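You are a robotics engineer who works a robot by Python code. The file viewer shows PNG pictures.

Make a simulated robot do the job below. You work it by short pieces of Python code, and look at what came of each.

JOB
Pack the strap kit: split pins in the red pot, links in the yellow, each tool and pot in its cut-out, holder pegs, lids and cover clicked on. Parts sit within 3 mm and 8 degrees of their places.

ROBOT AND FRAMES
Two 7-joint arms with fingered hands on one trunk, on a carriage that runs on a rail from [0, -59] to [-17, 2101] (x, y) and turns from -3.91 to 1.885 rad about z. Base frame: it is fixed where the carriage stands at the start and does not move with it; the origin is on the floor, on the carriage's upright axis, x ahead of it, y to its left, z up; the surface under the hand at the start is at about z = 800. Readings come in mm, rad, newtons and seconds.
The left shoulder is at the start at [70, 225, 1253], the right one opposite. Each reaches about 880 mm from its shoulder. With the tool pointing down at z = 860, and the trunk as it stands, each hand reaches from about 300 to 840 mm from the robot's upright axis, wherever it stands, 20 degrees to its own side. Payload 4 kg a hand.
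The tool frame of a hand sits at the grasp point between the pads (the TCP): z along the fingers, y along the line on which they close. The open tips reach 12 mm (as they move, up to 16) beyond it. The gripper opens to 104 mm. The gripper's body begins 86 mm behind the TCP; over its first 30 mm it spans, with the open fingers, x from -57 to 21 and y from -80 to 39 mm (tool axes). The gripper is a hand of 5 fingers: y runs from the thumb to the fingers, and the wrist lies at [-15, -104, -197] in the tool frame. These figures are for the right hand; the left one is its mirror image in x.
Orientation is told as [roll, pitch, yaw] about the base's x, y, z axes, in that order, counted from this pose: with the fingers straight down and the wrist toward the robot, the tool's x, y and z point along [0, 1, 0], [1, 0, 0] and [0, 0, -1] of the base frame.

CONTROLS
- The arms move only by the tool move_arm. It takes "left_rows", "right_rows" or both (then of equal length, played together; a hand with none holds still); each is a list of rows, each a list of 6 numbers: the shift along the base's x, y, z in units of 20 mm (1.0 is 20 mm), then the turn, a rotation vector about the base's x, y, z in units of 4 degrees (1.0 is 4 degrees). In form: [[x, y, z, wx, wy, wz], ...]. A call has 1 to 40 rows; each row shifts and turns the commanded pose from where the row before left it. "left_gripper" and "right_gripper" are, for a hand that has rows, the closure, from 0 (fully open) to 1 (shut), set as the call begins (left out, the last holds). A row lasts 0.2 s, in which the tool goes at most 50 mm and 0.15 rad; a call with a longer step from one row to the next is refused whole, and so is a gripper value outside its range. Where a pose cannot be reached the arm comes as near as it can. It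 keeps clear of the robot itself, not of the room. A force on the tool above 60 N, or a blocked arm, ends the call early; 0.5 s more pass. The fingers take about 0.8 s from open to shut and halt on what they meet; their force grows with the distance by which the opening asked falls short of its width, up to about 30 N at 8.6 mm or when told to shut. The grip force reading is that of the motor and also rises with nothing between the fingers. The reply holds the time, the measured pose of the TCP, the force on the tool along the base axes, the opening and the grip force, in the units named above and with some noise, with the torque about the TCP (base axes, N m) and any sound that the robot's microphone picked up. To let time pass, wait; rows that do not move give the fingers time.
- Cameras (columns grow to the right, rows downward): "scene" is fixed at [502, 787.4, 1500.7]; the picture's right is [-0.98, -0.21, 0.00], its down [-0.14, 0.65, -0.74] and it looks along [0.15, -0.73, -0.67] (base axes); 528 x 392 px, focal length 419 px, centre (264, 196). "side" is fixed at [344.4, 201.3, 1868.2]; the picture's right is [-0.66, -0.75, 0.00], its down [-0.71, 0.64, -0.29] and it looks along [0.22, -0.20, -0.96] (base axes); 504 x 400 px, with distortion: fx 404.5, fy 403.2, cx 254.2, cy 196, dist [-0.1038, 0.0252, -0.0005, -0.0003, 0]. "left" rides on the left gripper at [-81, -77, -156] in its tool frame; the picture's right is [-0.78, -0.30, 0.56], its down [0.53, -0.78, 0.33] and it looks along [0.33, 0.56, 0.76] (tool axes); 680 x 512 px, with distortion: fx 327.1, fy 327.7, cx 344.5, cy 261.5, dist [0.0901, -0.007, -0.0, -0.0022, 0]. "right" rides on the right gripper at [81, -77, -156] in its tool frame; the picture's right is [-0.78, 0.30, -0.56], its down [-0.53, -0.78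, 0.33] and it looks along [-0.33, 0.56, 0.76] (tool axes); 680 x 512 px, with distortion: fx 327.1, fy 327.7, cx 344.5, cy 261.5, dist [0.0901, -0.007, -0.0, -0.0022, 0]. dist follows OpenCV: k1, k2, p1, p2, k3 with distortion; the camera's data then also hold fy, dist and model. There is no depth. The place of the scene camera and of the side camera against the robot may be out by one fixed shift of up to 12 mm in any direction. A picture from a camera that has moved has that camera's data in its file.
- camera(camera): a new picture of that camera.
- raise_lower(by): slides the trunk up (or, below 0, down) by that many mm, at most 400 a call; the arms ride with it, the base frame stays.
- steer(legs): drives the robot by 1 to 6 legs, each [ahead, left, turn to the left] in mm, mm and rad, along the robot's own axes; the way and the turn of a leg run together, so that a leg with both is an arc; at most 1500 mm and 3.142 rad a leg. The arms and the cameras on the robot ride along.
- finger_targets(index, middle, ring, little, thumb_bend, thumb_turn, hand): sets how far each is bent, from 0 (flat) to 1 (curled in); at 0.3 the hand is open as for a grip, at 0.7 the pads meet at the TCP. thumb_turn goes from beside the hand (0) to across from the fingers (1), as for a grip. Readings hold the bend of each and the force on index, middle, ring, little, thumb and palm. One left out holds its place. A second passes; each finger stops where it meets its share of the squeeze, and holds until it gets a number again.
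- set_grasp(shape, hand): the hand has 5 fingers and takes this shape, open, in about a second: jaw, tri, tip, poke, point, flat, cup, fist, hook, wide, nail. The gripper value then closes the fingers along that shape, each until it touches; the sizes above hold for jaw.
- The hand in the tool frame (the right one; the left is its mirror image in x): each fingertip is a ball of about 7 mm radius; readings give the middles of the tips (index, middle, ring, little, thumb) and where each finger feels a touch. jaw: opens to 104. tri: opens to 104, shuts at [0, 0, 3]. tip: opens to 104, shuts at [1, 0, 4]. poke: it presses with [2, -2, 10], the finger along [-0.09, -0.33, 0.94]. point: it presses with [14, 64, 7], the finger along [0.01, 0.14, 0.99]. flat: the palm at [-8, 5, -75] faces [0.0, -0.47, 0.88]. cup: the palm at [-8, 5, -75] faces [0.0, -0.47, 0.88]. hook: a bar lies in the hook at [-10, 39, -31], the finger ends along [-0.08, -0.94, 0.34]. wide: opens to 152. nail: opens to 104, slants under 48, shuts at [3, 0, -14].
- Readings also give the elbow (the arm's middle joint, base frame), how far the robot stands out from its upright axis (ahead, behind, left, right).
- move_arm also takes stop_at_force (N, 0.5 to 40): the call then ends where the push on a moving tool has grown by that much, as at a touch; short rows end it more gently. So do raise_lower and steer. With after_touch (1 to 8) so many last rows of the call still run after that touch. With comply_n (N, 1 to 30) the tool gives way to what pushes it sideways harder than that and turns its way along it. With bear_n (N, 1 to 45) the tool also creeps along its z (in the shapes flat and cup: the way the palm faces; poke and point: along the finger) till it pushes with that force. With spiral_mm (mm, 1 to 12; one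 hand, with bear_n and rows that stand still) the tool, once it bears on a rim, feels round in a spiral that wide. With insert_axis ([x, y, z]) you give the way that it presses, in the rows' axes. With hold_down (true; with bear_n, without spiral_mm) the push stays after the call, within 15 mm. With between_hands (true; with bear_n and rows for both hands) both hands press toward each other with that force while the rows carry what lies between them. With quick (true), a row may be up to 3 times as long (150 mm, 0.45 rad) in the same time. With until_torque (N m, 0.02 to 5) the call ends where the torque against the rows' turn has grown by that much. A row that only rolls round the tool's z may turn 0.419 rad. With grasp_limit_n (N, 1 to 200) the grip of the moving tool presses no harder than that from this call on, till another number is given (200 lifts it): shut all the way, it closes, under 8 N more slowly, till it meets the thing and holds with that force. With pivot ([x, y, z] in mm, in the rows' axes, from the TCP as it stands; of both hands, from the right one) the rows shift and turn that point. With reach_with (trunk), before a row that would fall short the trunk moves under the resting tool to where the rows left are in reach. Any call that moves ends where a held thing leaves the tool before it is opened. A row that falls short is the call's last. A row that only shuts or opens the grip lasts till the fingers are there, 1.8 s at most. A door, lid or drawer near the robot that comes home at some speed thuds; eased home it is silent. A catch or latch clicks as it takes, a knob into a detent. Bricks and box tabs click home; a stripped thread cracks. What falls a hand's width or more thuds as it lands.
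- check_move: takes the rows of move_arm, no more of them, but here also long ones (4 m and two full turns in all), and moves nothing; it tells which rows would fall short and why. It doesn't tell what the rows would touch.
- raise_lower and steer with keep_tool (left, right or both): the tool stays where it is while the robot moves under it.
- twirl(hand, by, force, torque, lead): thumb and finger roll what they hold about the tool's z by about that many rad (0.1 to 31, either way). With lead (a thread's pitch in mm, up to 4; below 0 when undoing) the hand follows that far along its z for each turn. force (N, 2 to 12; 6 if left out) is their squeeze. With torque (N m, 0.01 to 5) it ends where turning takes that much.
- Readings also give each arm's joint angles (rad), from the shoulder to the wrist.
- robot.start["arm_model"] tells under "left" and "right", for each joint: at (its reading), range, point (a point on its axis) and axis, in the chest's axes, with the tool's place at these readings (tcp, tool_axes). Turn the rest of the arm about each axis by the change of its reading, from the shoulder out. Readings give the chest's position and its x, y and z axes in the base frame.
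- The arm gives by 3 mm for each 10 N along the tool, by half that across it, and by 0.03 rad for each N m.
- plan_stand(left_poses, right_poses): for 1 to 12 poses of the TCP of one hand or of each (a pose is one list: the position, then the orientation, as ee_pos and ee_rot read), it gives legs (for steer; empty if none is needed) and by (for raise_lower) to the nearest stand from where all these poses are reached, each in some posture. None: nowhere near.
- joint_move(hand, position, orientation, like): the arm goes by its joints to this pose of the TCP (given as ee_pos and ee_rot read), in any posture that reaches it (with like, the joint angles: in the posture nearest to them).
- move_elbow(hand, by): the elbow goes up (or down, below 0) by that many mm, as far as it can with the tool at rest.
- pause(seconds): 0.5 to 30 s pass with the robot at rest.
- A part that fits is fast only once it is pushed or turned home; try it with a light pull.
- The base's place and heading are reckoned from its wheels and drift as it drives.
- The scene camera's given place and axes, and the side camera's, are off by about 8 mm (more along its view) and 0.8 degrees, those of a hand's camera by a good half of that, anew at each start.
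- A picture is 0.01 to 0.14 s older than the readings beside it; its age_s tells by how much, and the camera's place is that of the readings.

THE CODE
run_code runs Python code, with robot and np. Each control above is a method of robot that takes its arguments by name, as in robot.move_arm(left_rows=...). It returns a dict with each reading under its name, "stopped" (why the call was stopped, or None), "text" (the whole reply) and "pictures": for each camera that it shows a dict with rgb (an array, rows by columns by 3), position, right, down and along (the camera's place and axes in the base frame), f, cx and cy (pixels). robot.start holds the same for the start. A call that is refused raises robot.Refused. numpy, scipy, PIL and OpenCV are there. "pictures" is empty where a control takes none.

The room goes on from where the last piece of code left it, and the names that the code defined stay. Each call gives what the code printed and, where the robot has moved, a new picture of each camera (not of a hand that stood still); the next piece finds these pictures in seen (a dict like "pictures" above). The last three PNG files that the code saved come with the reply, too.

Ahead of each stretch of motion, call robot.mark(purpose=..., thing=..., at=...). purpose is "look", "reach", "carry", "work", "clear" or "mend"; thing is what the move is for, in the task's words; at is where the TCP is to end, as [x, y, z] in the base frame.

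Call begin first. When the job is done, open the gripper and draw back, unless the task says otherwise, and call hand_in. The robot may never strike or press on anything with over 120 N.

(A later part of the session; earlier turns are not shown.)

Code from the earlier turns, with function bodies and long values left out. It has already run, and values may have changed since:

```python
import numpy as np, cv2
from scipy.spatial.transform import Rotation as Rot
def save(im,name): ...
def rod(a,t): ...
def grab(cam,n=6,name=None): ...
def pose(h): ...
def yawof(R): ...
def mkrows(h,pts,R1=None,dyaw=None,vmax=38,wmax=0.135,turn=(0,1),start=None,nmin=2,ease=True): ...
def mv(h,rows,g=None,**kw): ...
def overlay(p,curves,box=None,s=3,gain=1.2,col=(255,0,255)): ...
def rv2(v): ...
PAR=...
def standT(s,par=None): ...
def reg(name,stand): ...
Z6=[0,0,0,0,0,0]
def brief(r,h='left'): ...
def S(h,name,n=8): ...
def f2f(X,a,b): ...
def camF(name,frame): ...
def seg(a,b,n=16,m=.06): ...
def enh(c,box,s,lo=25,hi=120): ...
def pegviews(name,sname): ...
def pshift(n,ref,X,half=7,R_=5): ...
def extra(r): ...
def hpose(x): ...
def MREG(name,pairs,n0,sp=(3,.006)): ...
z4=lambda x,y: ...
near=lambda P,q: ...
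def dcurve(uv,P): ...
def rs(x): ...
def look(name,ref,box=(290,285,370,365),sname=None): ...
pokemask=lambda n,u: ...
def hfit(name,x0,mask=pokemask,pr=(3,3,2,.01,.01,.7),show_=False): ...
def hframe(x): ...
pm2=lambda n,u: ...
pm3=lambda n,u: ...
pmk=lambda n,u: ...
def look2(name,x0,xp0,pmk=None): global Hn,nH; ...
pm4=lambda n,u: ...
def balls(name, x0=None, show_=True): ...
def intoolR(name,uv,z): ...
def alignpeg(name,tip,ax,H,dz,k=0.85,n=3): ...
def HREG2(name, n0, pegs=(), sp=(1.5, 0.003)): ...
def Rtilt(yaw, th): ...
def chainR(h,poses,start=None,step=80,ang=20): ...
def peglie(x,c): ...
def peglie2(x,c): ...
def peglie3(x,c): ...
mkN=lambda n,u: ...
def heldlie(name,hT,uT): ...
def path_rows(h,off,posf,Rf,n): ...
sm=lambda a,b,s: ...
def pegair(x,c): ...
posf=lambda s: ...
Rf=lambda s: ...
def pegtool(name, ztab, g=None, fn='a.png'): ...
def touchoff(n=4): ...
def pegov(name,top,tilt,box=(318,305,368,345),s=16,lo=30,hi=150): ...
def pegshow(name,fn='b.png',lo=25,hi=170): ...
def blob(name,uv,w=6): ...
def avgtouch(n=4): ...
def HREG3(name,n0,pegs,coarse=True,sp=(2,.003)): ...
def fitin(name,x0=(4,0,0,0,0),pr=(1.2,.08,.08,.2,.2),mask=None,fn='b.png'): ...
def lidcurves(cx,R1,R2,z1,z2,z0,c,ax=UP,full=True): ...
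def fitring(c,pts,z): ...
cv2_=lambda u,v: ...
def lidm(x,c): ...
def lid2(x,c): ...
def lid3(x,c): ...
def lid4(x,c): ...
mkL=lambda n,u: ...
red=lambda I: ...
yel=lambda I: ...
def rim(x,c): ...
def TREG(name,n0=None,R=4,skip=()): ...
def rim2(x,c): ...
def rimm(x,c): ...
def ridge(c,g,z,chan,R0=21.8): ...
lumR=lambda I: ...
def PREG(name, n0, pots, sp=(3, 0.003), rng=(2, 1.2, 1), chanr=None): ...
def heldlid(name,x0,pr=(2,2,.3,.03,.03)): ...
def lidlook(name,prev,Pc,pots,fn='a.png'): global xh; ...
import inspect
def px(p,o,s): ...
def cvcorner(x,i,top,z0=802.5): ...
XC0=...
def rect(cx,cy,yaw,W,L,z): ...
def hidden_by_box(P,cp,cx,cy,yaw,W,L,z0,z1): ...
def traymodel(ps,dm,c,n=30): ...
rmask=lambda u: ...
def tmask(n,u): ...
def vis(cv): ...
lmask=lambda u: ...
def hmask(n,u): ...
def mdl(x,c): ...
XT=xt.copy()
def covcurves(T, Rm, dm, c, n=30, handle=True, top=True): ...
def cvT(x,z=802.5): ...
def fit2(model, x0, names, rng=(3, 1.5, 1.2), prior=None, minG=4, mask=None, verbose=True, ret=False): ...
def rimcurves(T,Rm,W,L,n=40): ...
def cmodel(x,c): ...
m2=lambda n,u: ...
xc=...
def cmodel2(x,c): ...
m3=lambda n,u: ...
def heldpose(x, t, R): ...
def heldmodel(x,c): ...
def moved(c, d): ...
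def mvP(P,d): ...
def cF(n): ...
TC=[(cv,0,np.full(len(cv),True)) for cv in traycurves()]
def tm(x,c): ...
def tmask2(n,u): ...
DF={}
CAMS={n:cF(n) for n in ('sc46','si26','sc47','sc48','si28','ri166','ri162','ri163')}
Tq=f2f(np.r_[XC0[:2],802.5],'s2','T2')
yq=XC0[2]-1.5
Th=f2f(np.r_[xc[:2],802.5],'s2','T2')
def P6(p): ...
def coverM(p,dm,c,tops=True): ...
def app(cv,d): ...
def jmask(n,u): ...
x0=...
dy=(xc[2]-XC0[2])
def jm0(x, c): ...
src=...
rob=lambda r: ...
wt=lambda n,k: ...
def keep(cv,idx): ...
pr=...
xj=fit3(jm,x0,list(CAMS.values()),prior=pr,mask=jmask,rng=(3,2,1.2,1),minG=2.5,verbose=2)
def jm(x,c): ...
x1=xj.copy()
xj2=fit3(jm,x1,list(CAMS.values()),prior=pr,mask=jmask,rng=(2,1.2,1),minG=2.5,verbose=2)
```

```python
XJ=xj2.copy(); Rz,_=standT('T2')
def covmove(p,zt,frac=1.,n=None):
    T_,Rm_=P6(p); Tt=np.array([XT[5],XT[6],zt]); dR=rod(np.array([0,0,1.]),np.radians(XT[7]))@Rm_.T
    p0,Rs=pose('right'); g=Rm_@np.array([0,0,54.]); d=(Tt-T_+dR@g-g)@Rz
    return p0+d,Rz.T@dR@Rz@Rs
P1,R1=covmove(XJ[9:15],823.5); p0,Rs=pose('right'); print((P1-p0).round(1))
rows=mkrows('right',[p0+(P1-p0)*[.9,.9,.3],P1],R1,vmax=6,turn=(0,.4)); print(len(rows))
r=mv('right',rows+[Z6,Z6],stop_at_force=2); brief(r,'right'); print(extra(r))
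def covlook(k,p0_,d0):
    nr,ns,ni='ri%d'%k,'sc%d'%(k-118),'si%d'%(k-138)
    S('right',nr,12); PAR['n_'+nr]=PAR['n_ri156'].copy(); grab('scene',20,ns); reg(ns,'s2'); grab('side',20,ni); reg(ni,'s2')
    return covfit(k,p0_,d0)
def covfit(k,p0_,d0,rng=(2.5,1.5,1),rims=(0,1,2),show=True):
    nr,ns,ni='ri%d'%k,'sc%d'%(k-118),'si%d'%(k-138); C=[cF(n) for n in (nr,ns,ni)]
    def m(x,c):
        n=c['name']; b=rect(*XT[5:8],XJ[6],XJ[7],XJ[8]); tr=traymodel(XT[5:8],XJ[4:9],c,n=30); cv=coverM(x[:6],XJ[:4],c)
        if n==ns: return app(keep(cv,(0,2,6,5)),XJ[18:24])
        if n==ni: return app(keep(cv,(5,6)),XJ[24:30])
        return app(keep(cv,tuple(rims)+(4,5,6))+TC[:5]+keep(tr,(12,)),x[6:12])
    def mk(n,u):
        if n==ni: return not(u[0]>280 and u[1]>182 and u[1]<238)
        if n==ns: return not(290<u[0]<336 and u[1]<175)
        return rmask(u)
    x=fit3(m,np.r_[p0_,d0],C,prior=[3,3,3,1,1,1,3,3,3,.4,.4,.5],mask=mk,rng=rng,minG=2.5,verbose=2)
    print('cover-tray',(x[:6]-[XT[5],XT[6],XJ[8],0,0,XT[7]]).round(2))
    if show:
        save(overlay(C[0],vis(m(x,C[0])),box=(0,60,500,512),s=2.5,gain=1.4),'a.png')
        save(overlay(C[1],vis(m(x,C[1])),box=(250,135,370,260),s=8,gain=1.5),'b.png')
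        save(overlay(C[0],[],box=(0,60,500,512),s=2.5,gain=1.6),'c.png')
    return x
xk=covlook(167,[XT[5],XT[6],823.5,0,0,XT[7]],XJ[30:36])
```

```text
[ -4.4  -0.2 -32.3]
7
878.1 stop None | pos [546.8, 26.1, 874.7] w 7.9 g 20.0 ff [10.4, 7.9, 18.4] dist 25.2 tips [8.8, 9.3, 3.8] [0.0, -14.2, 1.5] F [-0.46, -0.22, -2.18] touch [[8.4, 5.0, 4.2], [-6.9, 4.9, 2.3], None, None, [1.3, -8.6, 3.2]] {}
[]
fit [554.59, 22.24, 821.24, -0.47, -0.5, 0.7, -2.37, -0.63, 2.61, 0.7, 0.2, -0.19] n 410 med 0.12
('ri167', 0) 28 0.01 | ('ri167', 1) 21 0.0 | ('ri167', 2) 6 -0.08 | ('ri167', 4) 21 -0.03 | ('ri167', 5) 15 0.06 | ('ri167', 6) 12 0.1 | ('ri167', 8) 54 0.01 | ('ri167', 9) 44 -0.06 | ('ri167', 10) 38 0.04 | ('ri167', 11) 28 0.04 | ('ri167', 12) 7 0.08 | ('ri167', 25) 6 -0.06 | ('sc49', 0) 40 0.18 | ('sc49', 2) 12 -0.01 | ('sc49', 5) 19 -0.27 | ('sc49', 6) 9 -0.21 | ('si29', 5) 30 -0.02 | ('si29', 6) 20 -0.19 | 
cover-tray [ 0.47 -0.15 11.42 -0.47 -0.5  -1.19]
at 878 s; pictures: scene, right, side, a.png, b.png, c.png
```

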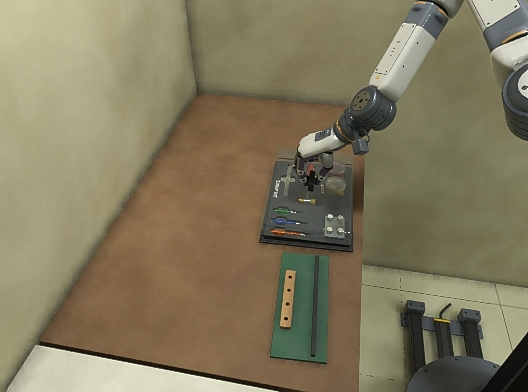

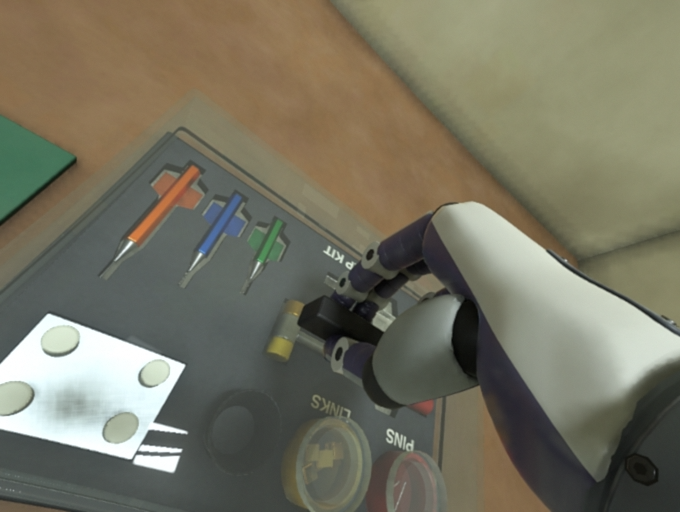

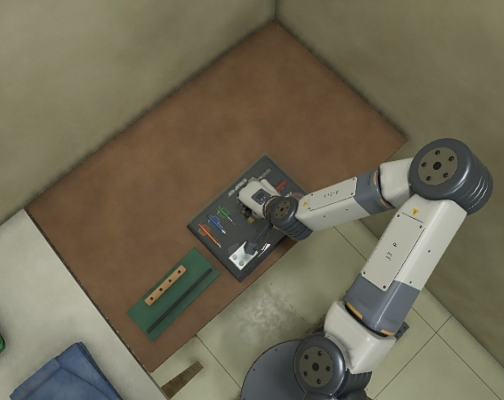

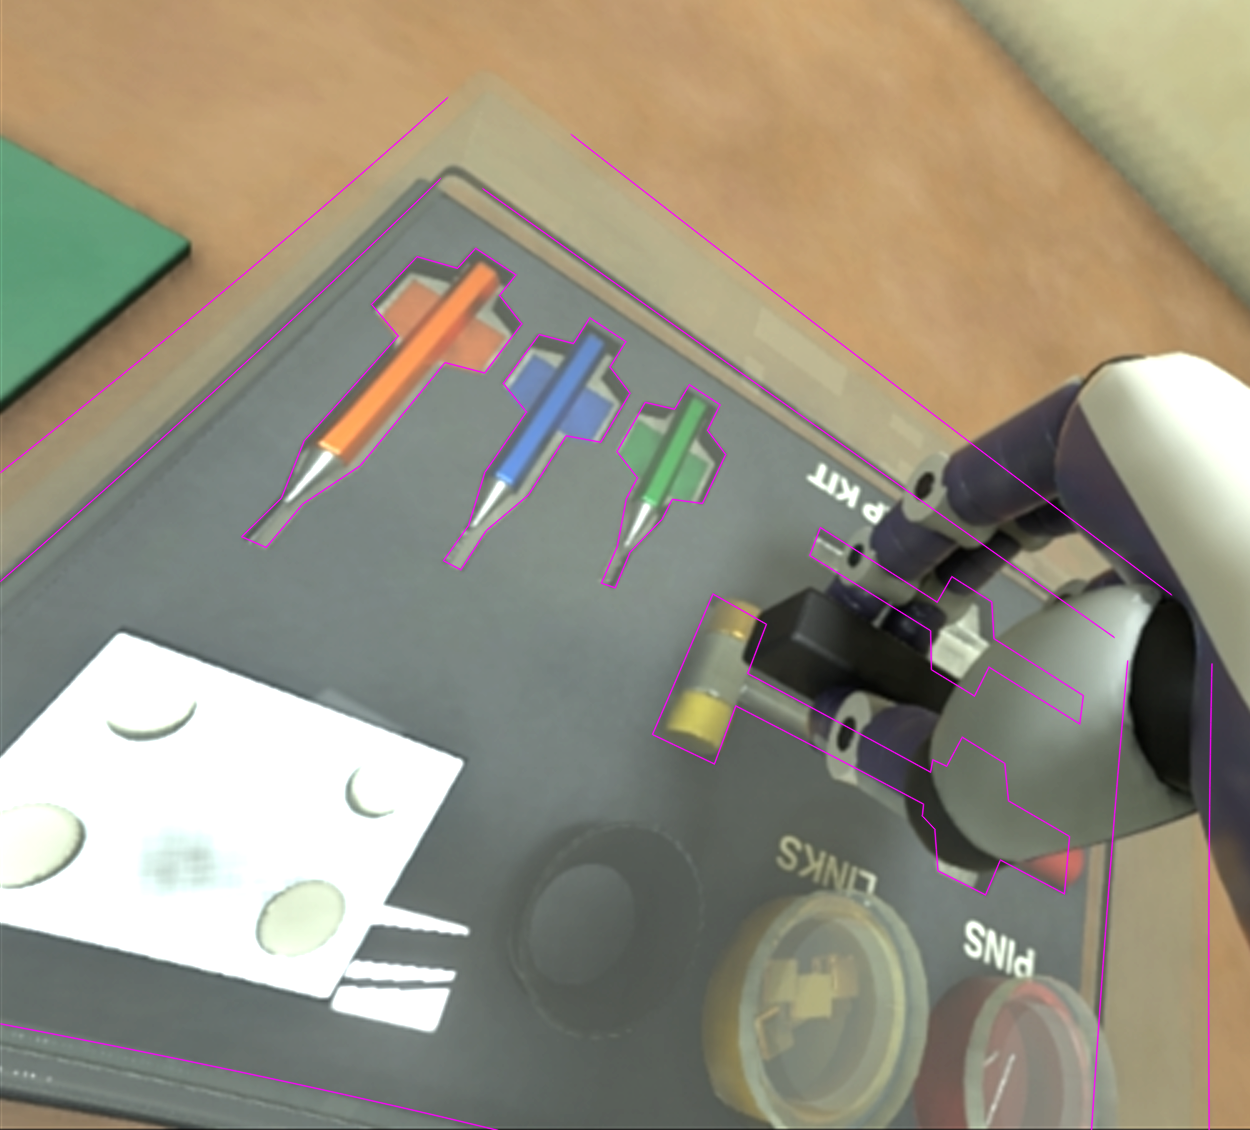

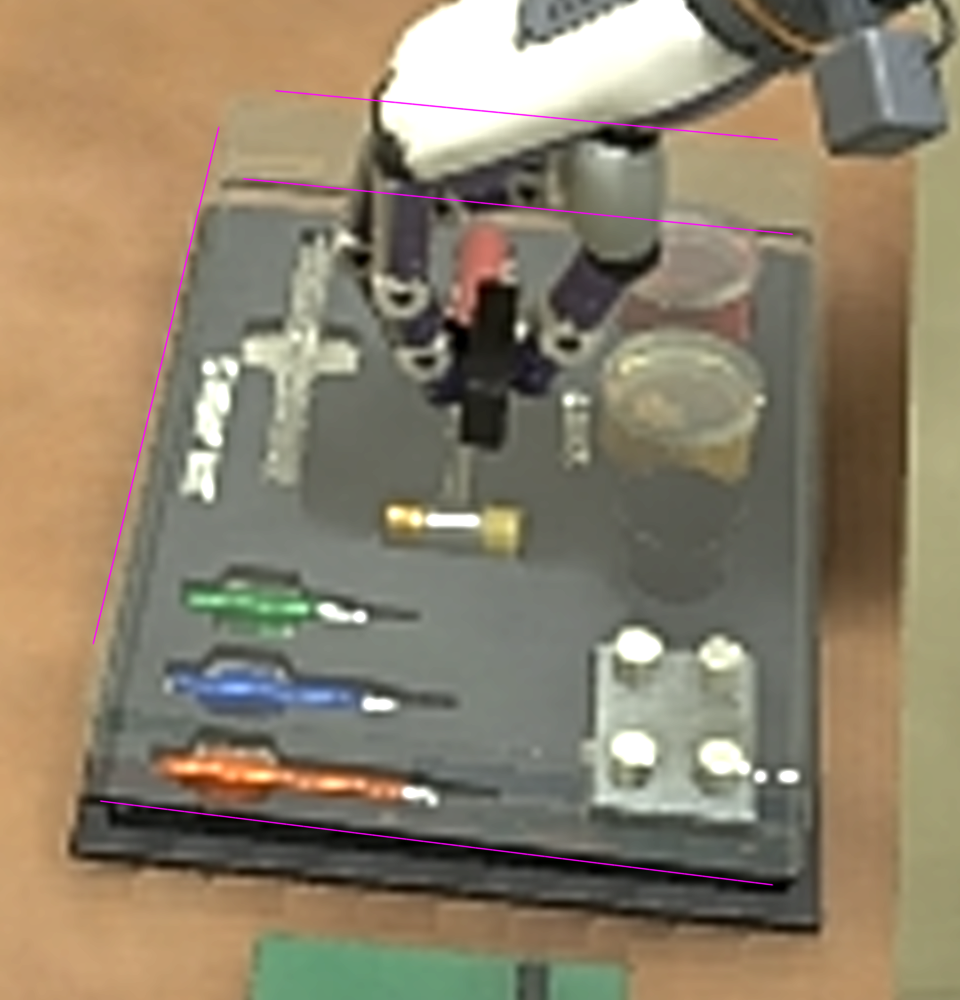

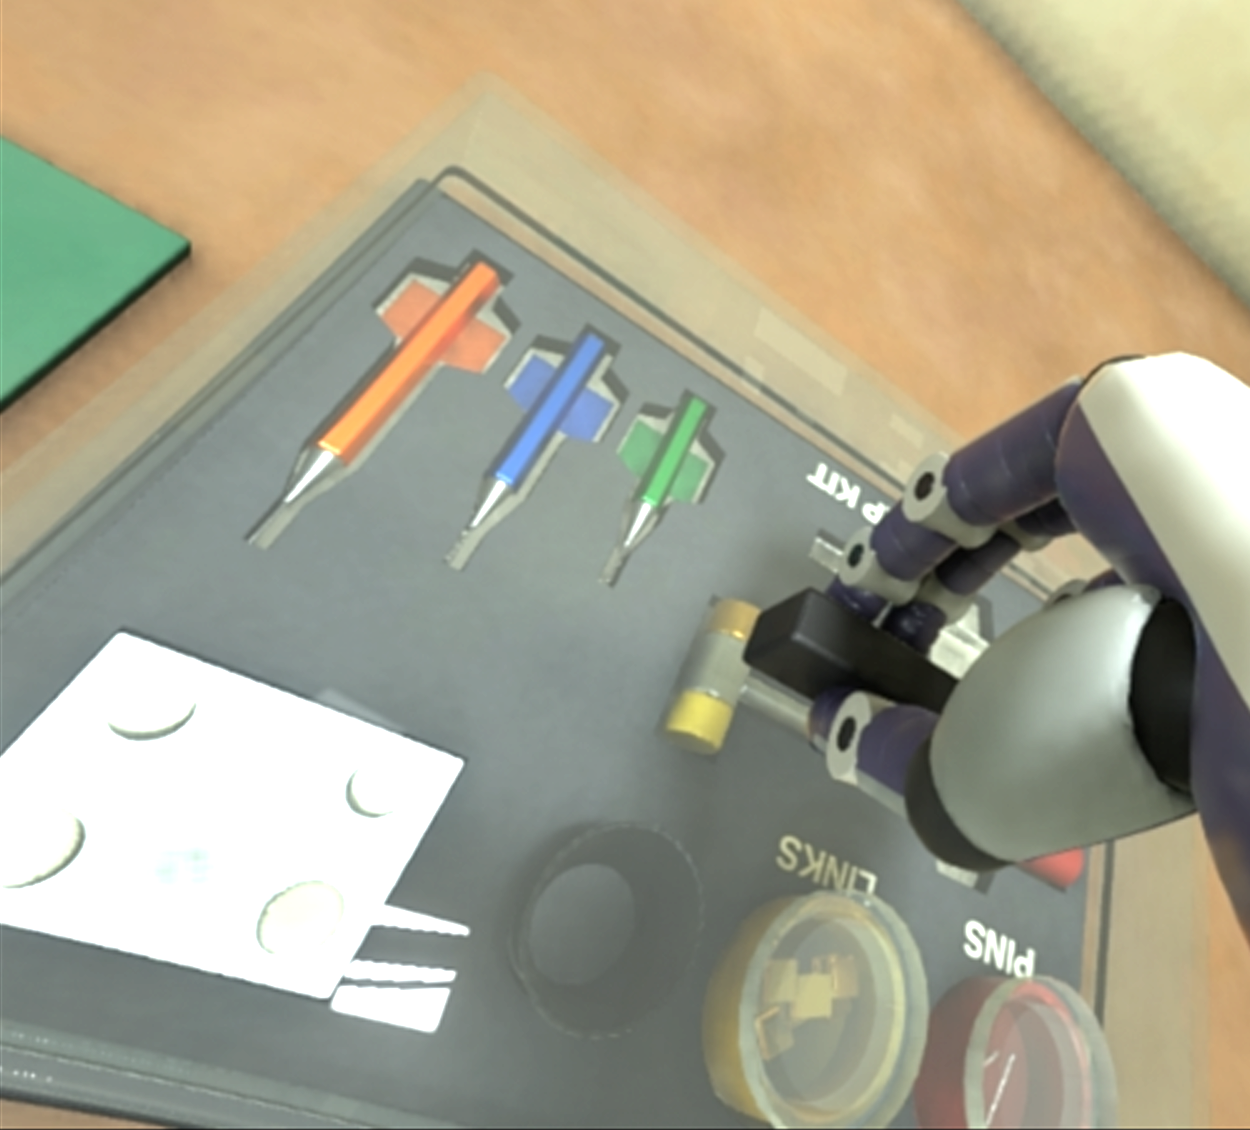

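```python
pp=xk[:6].copy(); pp[3:5]*=.7
P1,R1=covmove(pp,820.7); p0,Rs=pose('right'); print((P1-p0).round(1))
rv=np.degrees(Rot.from_matrix(R1@Rs.T).as_rotvec())/4; d=(P1-p0)/20
rows=[[float(v) for v in np.r_[d,rv]*f] for f in (.25,.3,.3,.15)]
r=mv('right',rows+[Z6,Z6],stop_at_force=2); brief(r,'right'); print(extra(r),yawof(Rs),yawof(pose('right')[1]))
xk=covlook(168,[XT[5],XT[6],820.7,0,0,XT[7]-.2],xk[6:12])
```

```text
[-0.1 -0.2 -0.5]
879.5 stop None | pos [546.2, 27.4, 875.1] w 7.9 g 19.3 ff [10.2, 8.3, 18.6] dist 25.2 tips [8.8, 9.3, 3.8] [0.0, -14.2, 1.5] F [-0.27, 0.06, -2.13] touch [[9.3, 5.7, 4.0], [-8.6, 5.1, 3.4], None, None, [-0.2, -9.5, 3.5]] {}
[] 1.088619810748564 2.1772396214971286
fit [553.81, 23.61, 821.48, 0.06, -0.16, 1.88, -2.18, -1.41, 1.98, 0.81, 0.14, -0.16] n 420 med 0.13
('ri168', 0) 28 -0.01 | ('ri168', 1) 21 0.02 | ('ri168', 2) 5 -0.02 | ('ri168', 4) 21 -0.01 | ('ri168', 5) 15 0.08 | ('ri168', 6) 11 0.01 | ('ri168', 8) 53 0.02 | ('ri168', 9) 45 -0.1 | ('ri168', 10) 39 0.06 | ('ri168', 11) 29 0.1 | ('ri168', 12) 6 0.24 | ('ri168', 25) 8 0.02 | ('sc50', 0) 40 0.2 | ('sc50', 2) 12 -0.13 | ('sc50', 5) 29 -0.28 | ('sc50', 6) 8 -0.11 | ('si30', 5) 30 -0.05 | ('si30', 6) 20 -0.17 | 
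cover-tray [-0.31  1.22 11.65  0.06 -0.16 -0.02]
at 880 s; pictures: scene, side, a.png, b.png, c.png
```

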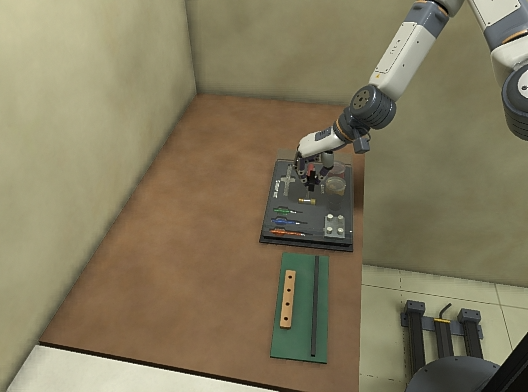

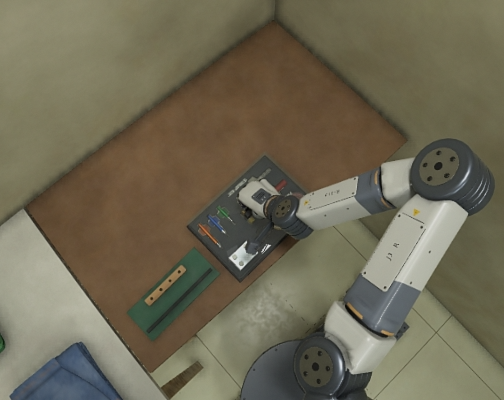

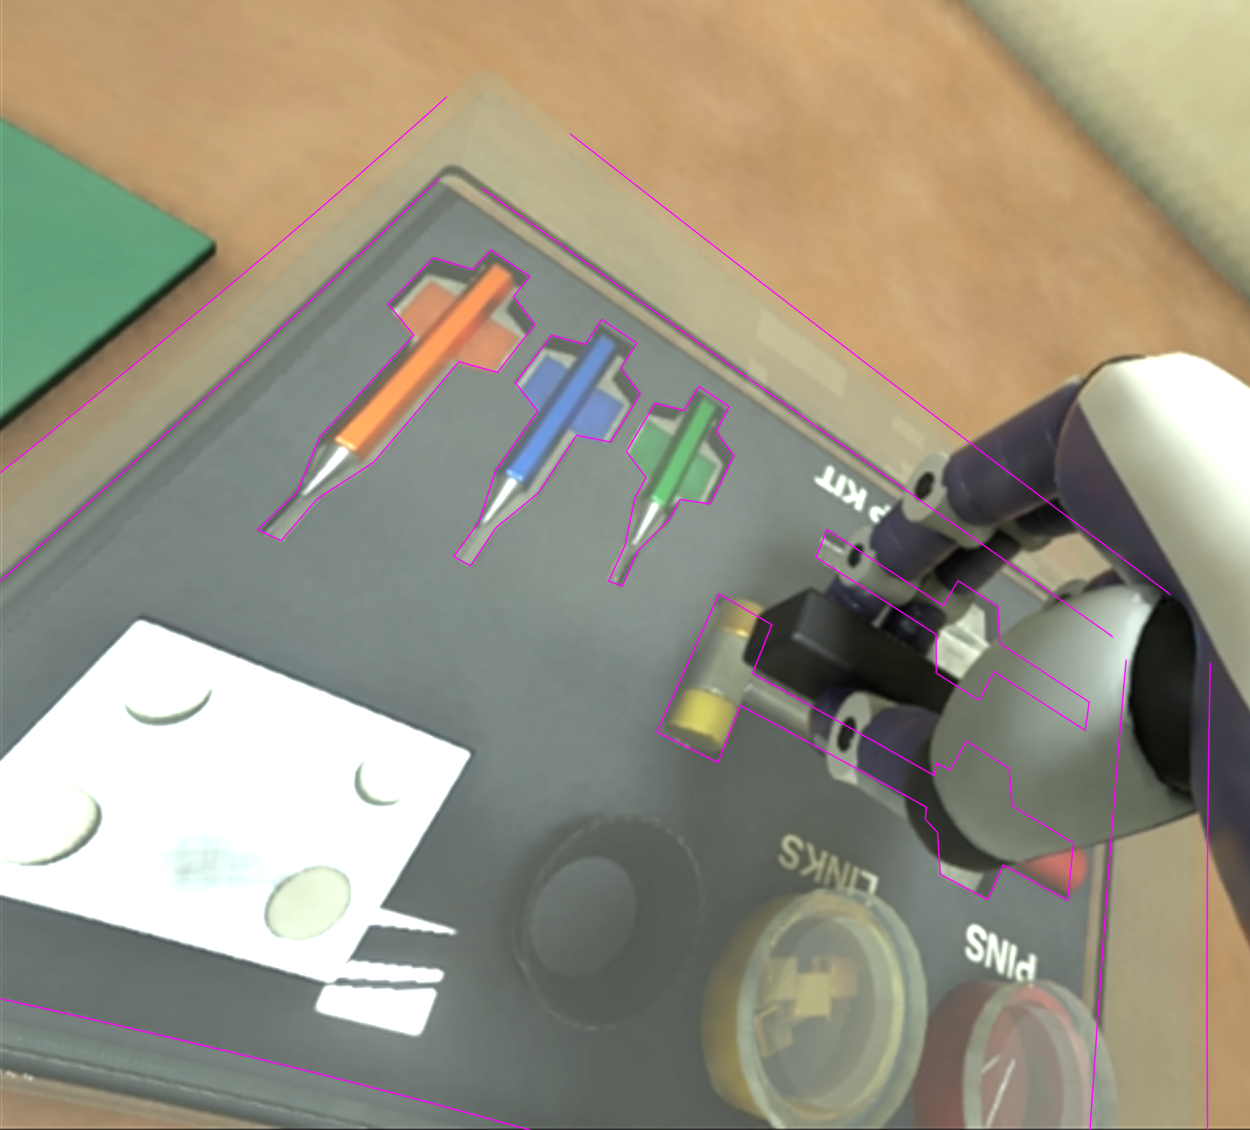

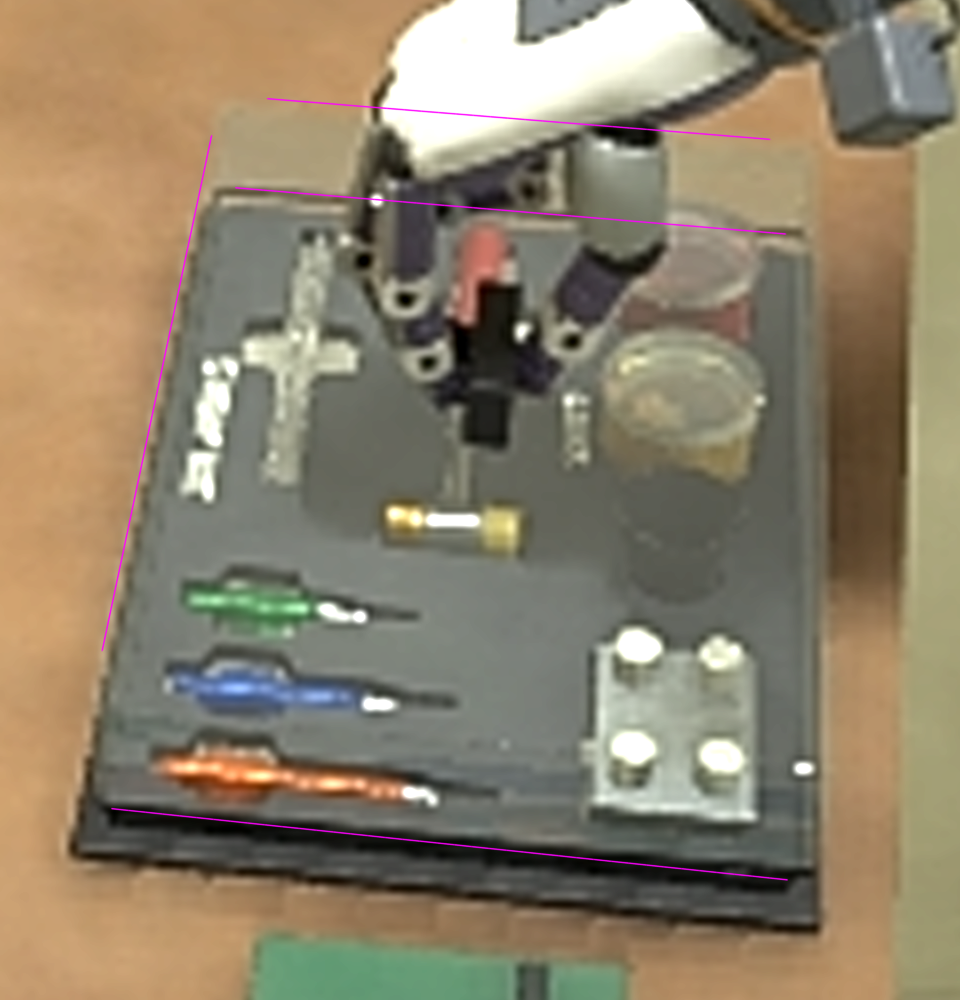

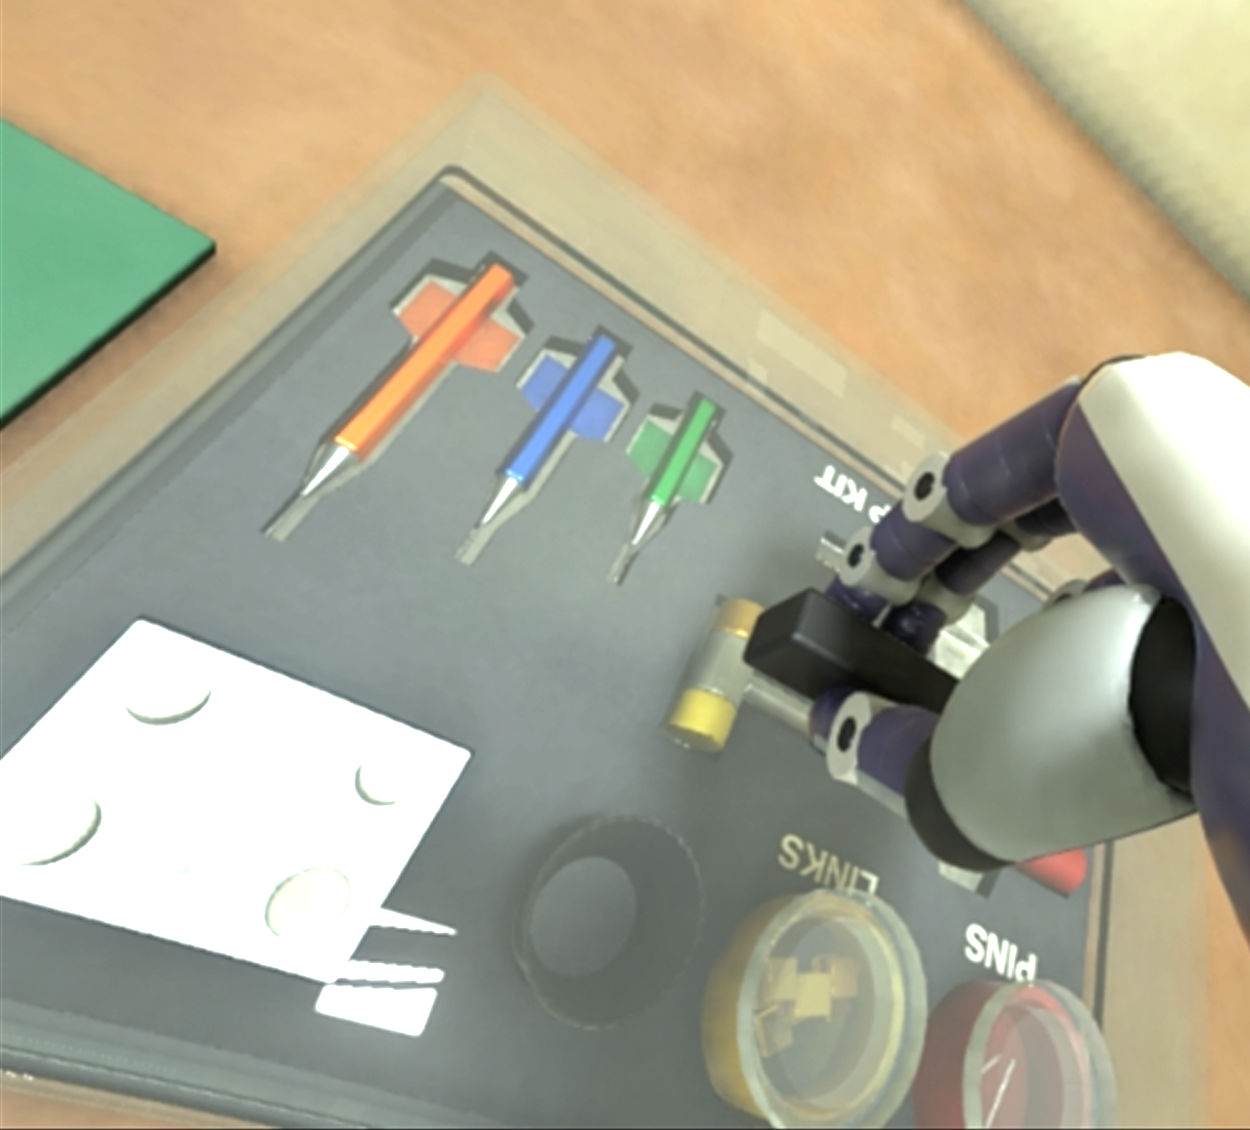

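```python
robot.mark(purpose='work',thing='cover (press home)',at=[546.5,26.4,863])
rows=[[.008,-.025,-.09,0,0,0],[.004,-.02,-.1,0,0,0]]+[[0,0,-.1,0,0,0]]*6
r=mv('right',rows+[Z6],stop_at_force=3); brief(r,'right'); print(extra(r))
dz=r['right_ee_pos'][2]-875.1
xk=covlook(169,[XT[5],XT[6],821.5+dz,0,0,XT[7]],xk[6:12])
```

```text
881.5 stop stopped in row 7 (right hand): the force on the tool changed by as much as was asked; the commanded pose now lies on the row's line, as far along as the tool got | pos [547.7, 26.2, 865.6] w 7.9 g 20.4 ff [10.2, 8.4, 18.7] dist 25.2 tips [8.8, 9.3, 3.8] [0.0, -14.2, 1.5] F [-0.4, 0.1, -1.6] touch [[9.5, 4.9, 4.4], [-8.0, 5.6, 2.5], None, None, [0.3, -8.5, 2.1]] {}
["stopped in row 7 (right hand): the force on the tool changed by as much as was asked; the commanded pose now lies on the row's line, as far along as the tool got"]
fit [554.43, 21.62, 811.71, 0.4, -0.32, 2.12, -2.17, -1.01, 2.64, 0.18, -0.18, -0.33] n 388 med 0.11
('ri169', 0) 28 -0.04 | ('ri169', 1) 21 0.17 | ('ri169', 2) 4 0.48 | ('ri169', 4) 21 -0.01 | ('ri169', 5) 15 -0.03 | ('ri169', 6) 11 -0.1 | ('ri169', 8) 54 0.03 | ('ri169', 9) 45 -0.1 | ('ri169', 10) 35 -0.01 | ('ri169', 11) 20 0.13 | ('ri169', 12) 3 0.5 | ('ri169', 25) 7 0.11 | ('sc51', 0) 40 0.01 | ('sc51', 2) 8 -0.34 | ('sc51', 5) 30 -0.13 | ('sc51', 6) 8 0.06 | ('si31', 5) 18 -0.04 | ('si31', 6) 20 -0.27 | 
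cover-tray [ 0.31 -0.77  1.89  0.4  -0.32  0.22]
at 881 s; pictures: scene, right, side, a.png, b.png, c.png
```

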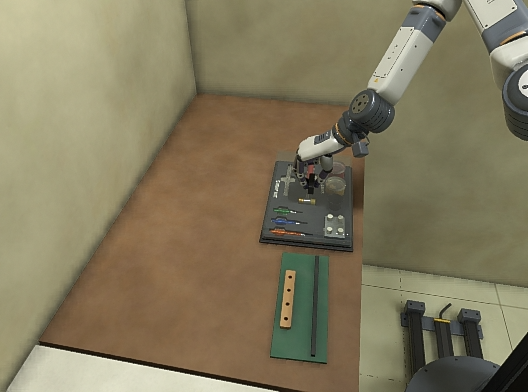

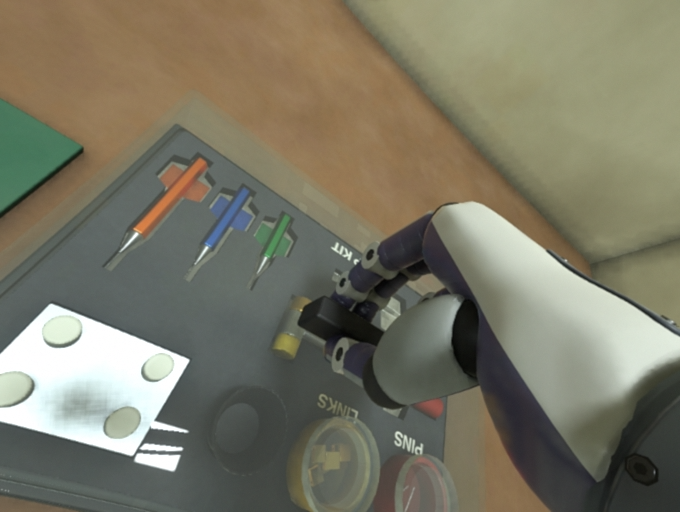

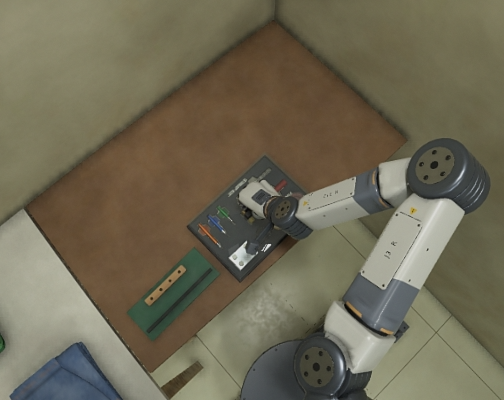

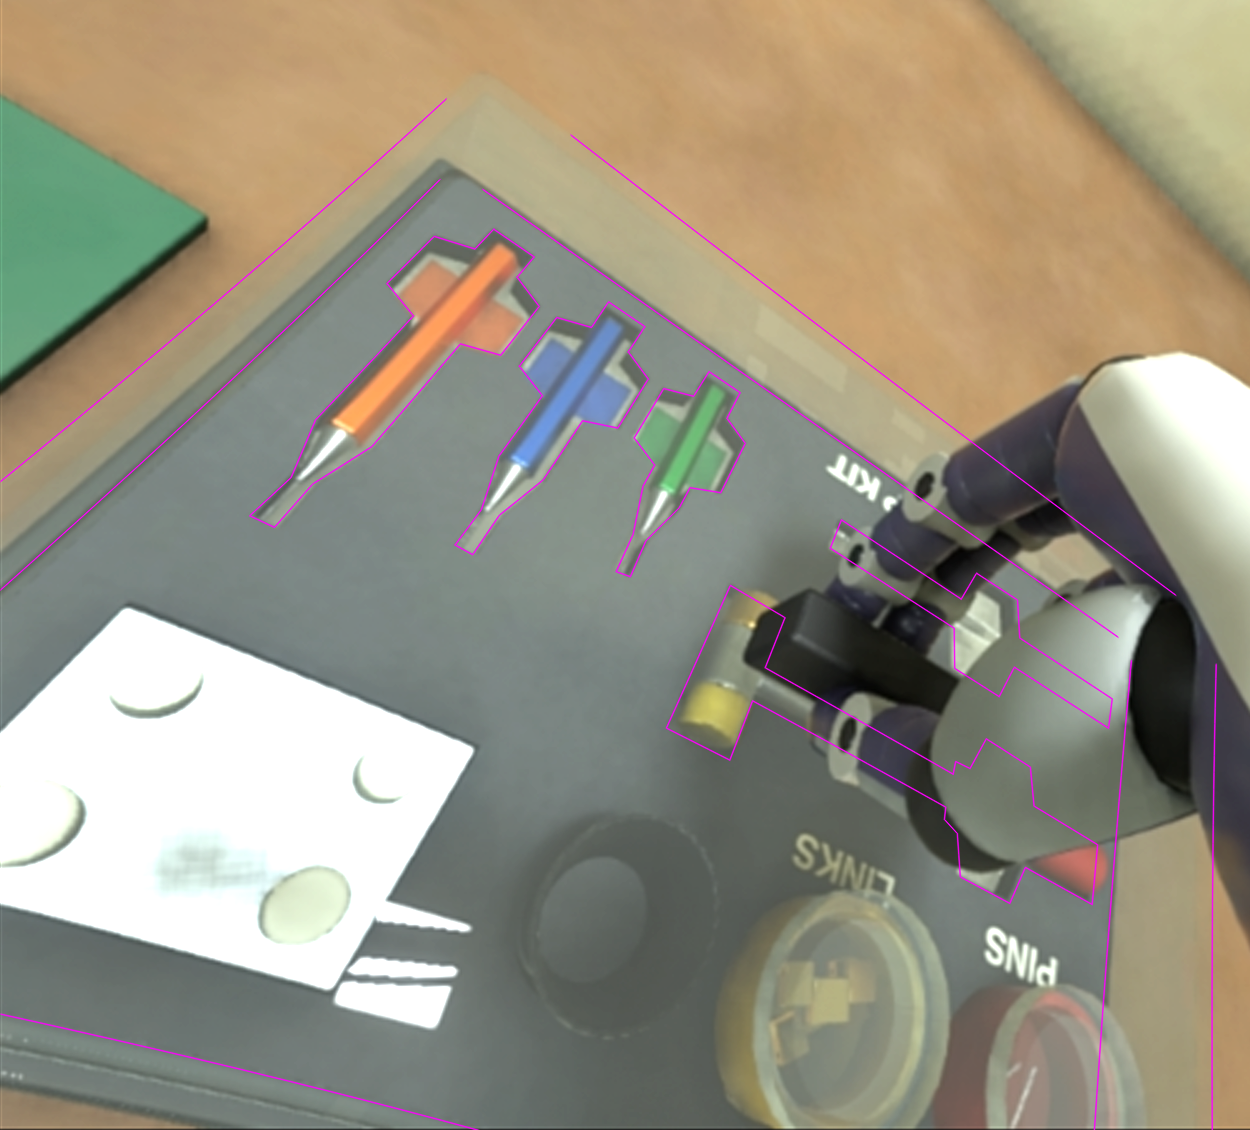

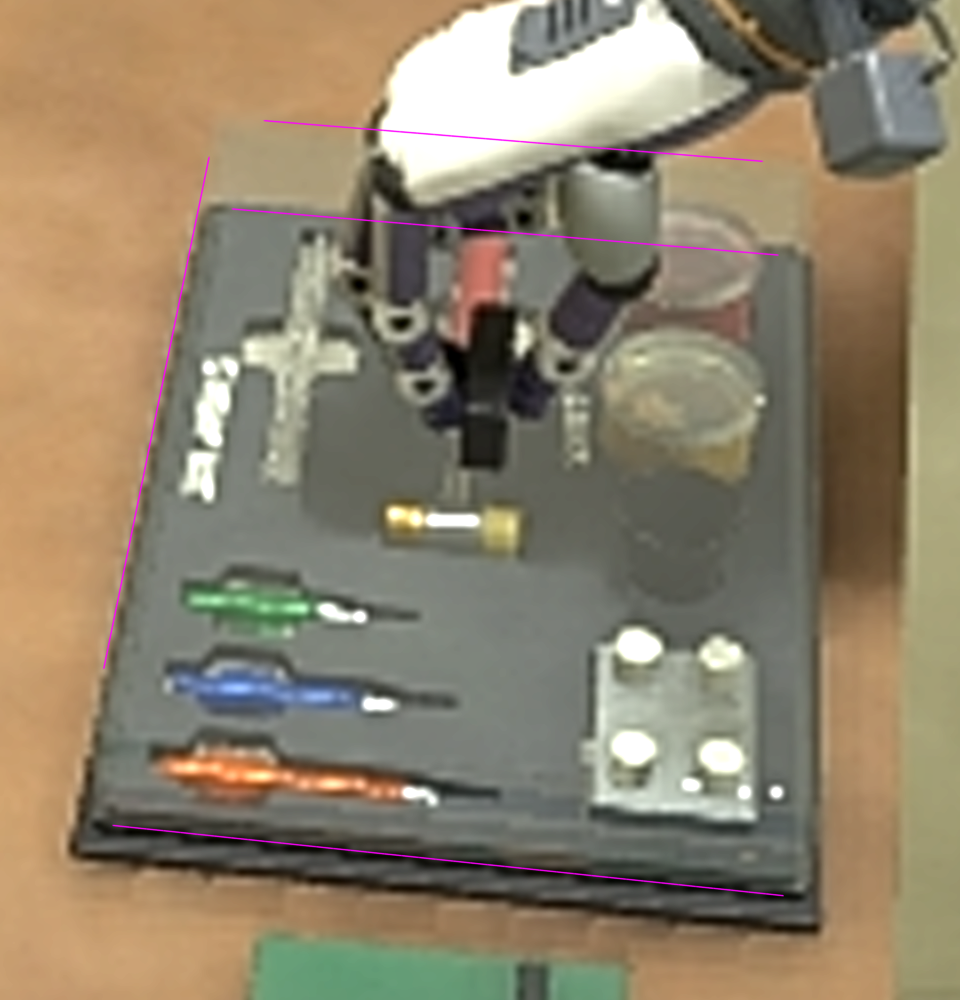

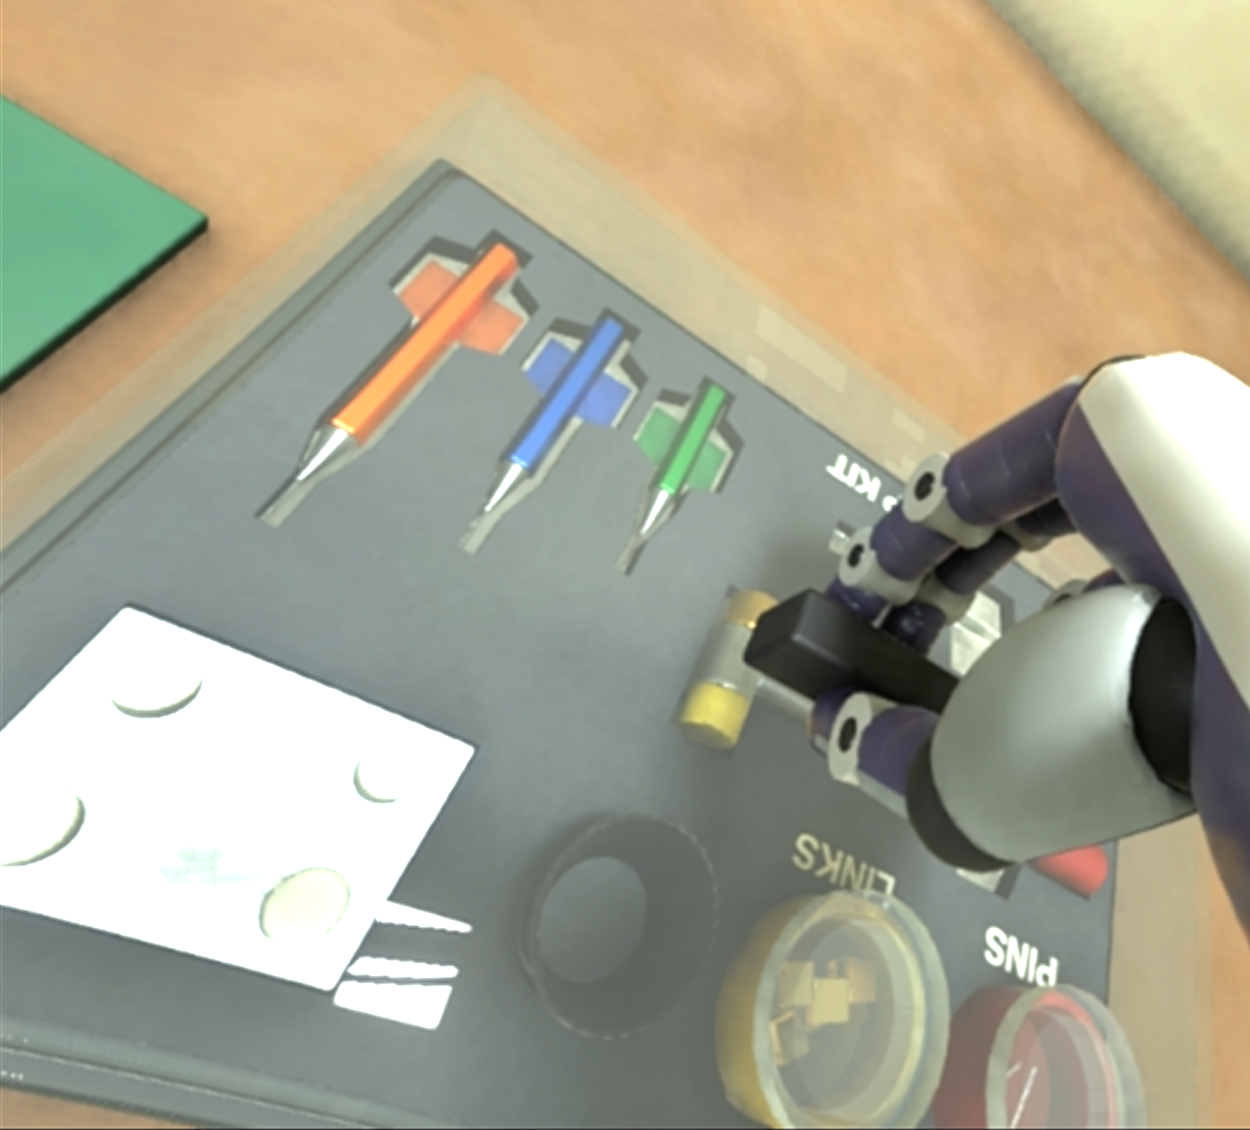

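```python
r=mv('right',[Z6]*7,bear_n=10); brief(r,'right'); print(extra(r))
dz=r['right_ee_pos'][2]-875.1
xk=covlook(170,[XT[5],XT[6],max(809.8,821.5+dz),0,0,XT[7]],xk[6:12])
```

```text
883.1 stop None | pos [547.3, 26.7, 863.3] w 7.8 g 19.9 ff [10.4, 9.1, 20.0] dist 25.2 tips [8.8, 9.3, 3.8] [0.0, -14.2, 1.5] F [-1.1, 0.53, 6.2] touch [[9.1, 4.9, 3.5], [-7.5, 5.4, 3.0], None, None, [-0.3, -9.9, 1.6]] {}
[]
fit [554.49, 21.68, 811.4, 0.47, -0.19, 2.0, -2.3, -0.94, 2.48, 0.02, -0.46, -0.27] n 377 med 0.12
('ri170', 0) 28 -0.04 | ('ri170', 1) 20 0.21 | ('ri170', 2) 4 0.46 | ('ri170', 4) 21 0.0 | ('ri170', 5) 15 -0.05 | ('ri170', 6) 10 -0.24 | ('ri170', 8) 54 0.04 | ('ri170', 9) 44 -0.1 | ('ri170', 10) 33 -0.01 | ('ri170', 11) 18 0.15 | ('ri170', 12) 2 0.53 | ('ri170', 25) 7 0.03 | ('sc52', 0) 40 0.0 | ('sc52', 2) 8 -0.2 | ('sc52', 5) 30 -0.15 | ('sc52', 6) 8 0.04 | ('si32', 5) 15 -0.03 | ('si32', 6) 20 -0.22 | 
cover-tray [ 0.37 -0.71  1.58  0.47 -0.19  0.1 ]
at 883 s; pictures: scene, side, a.png, b.png, c.png
```

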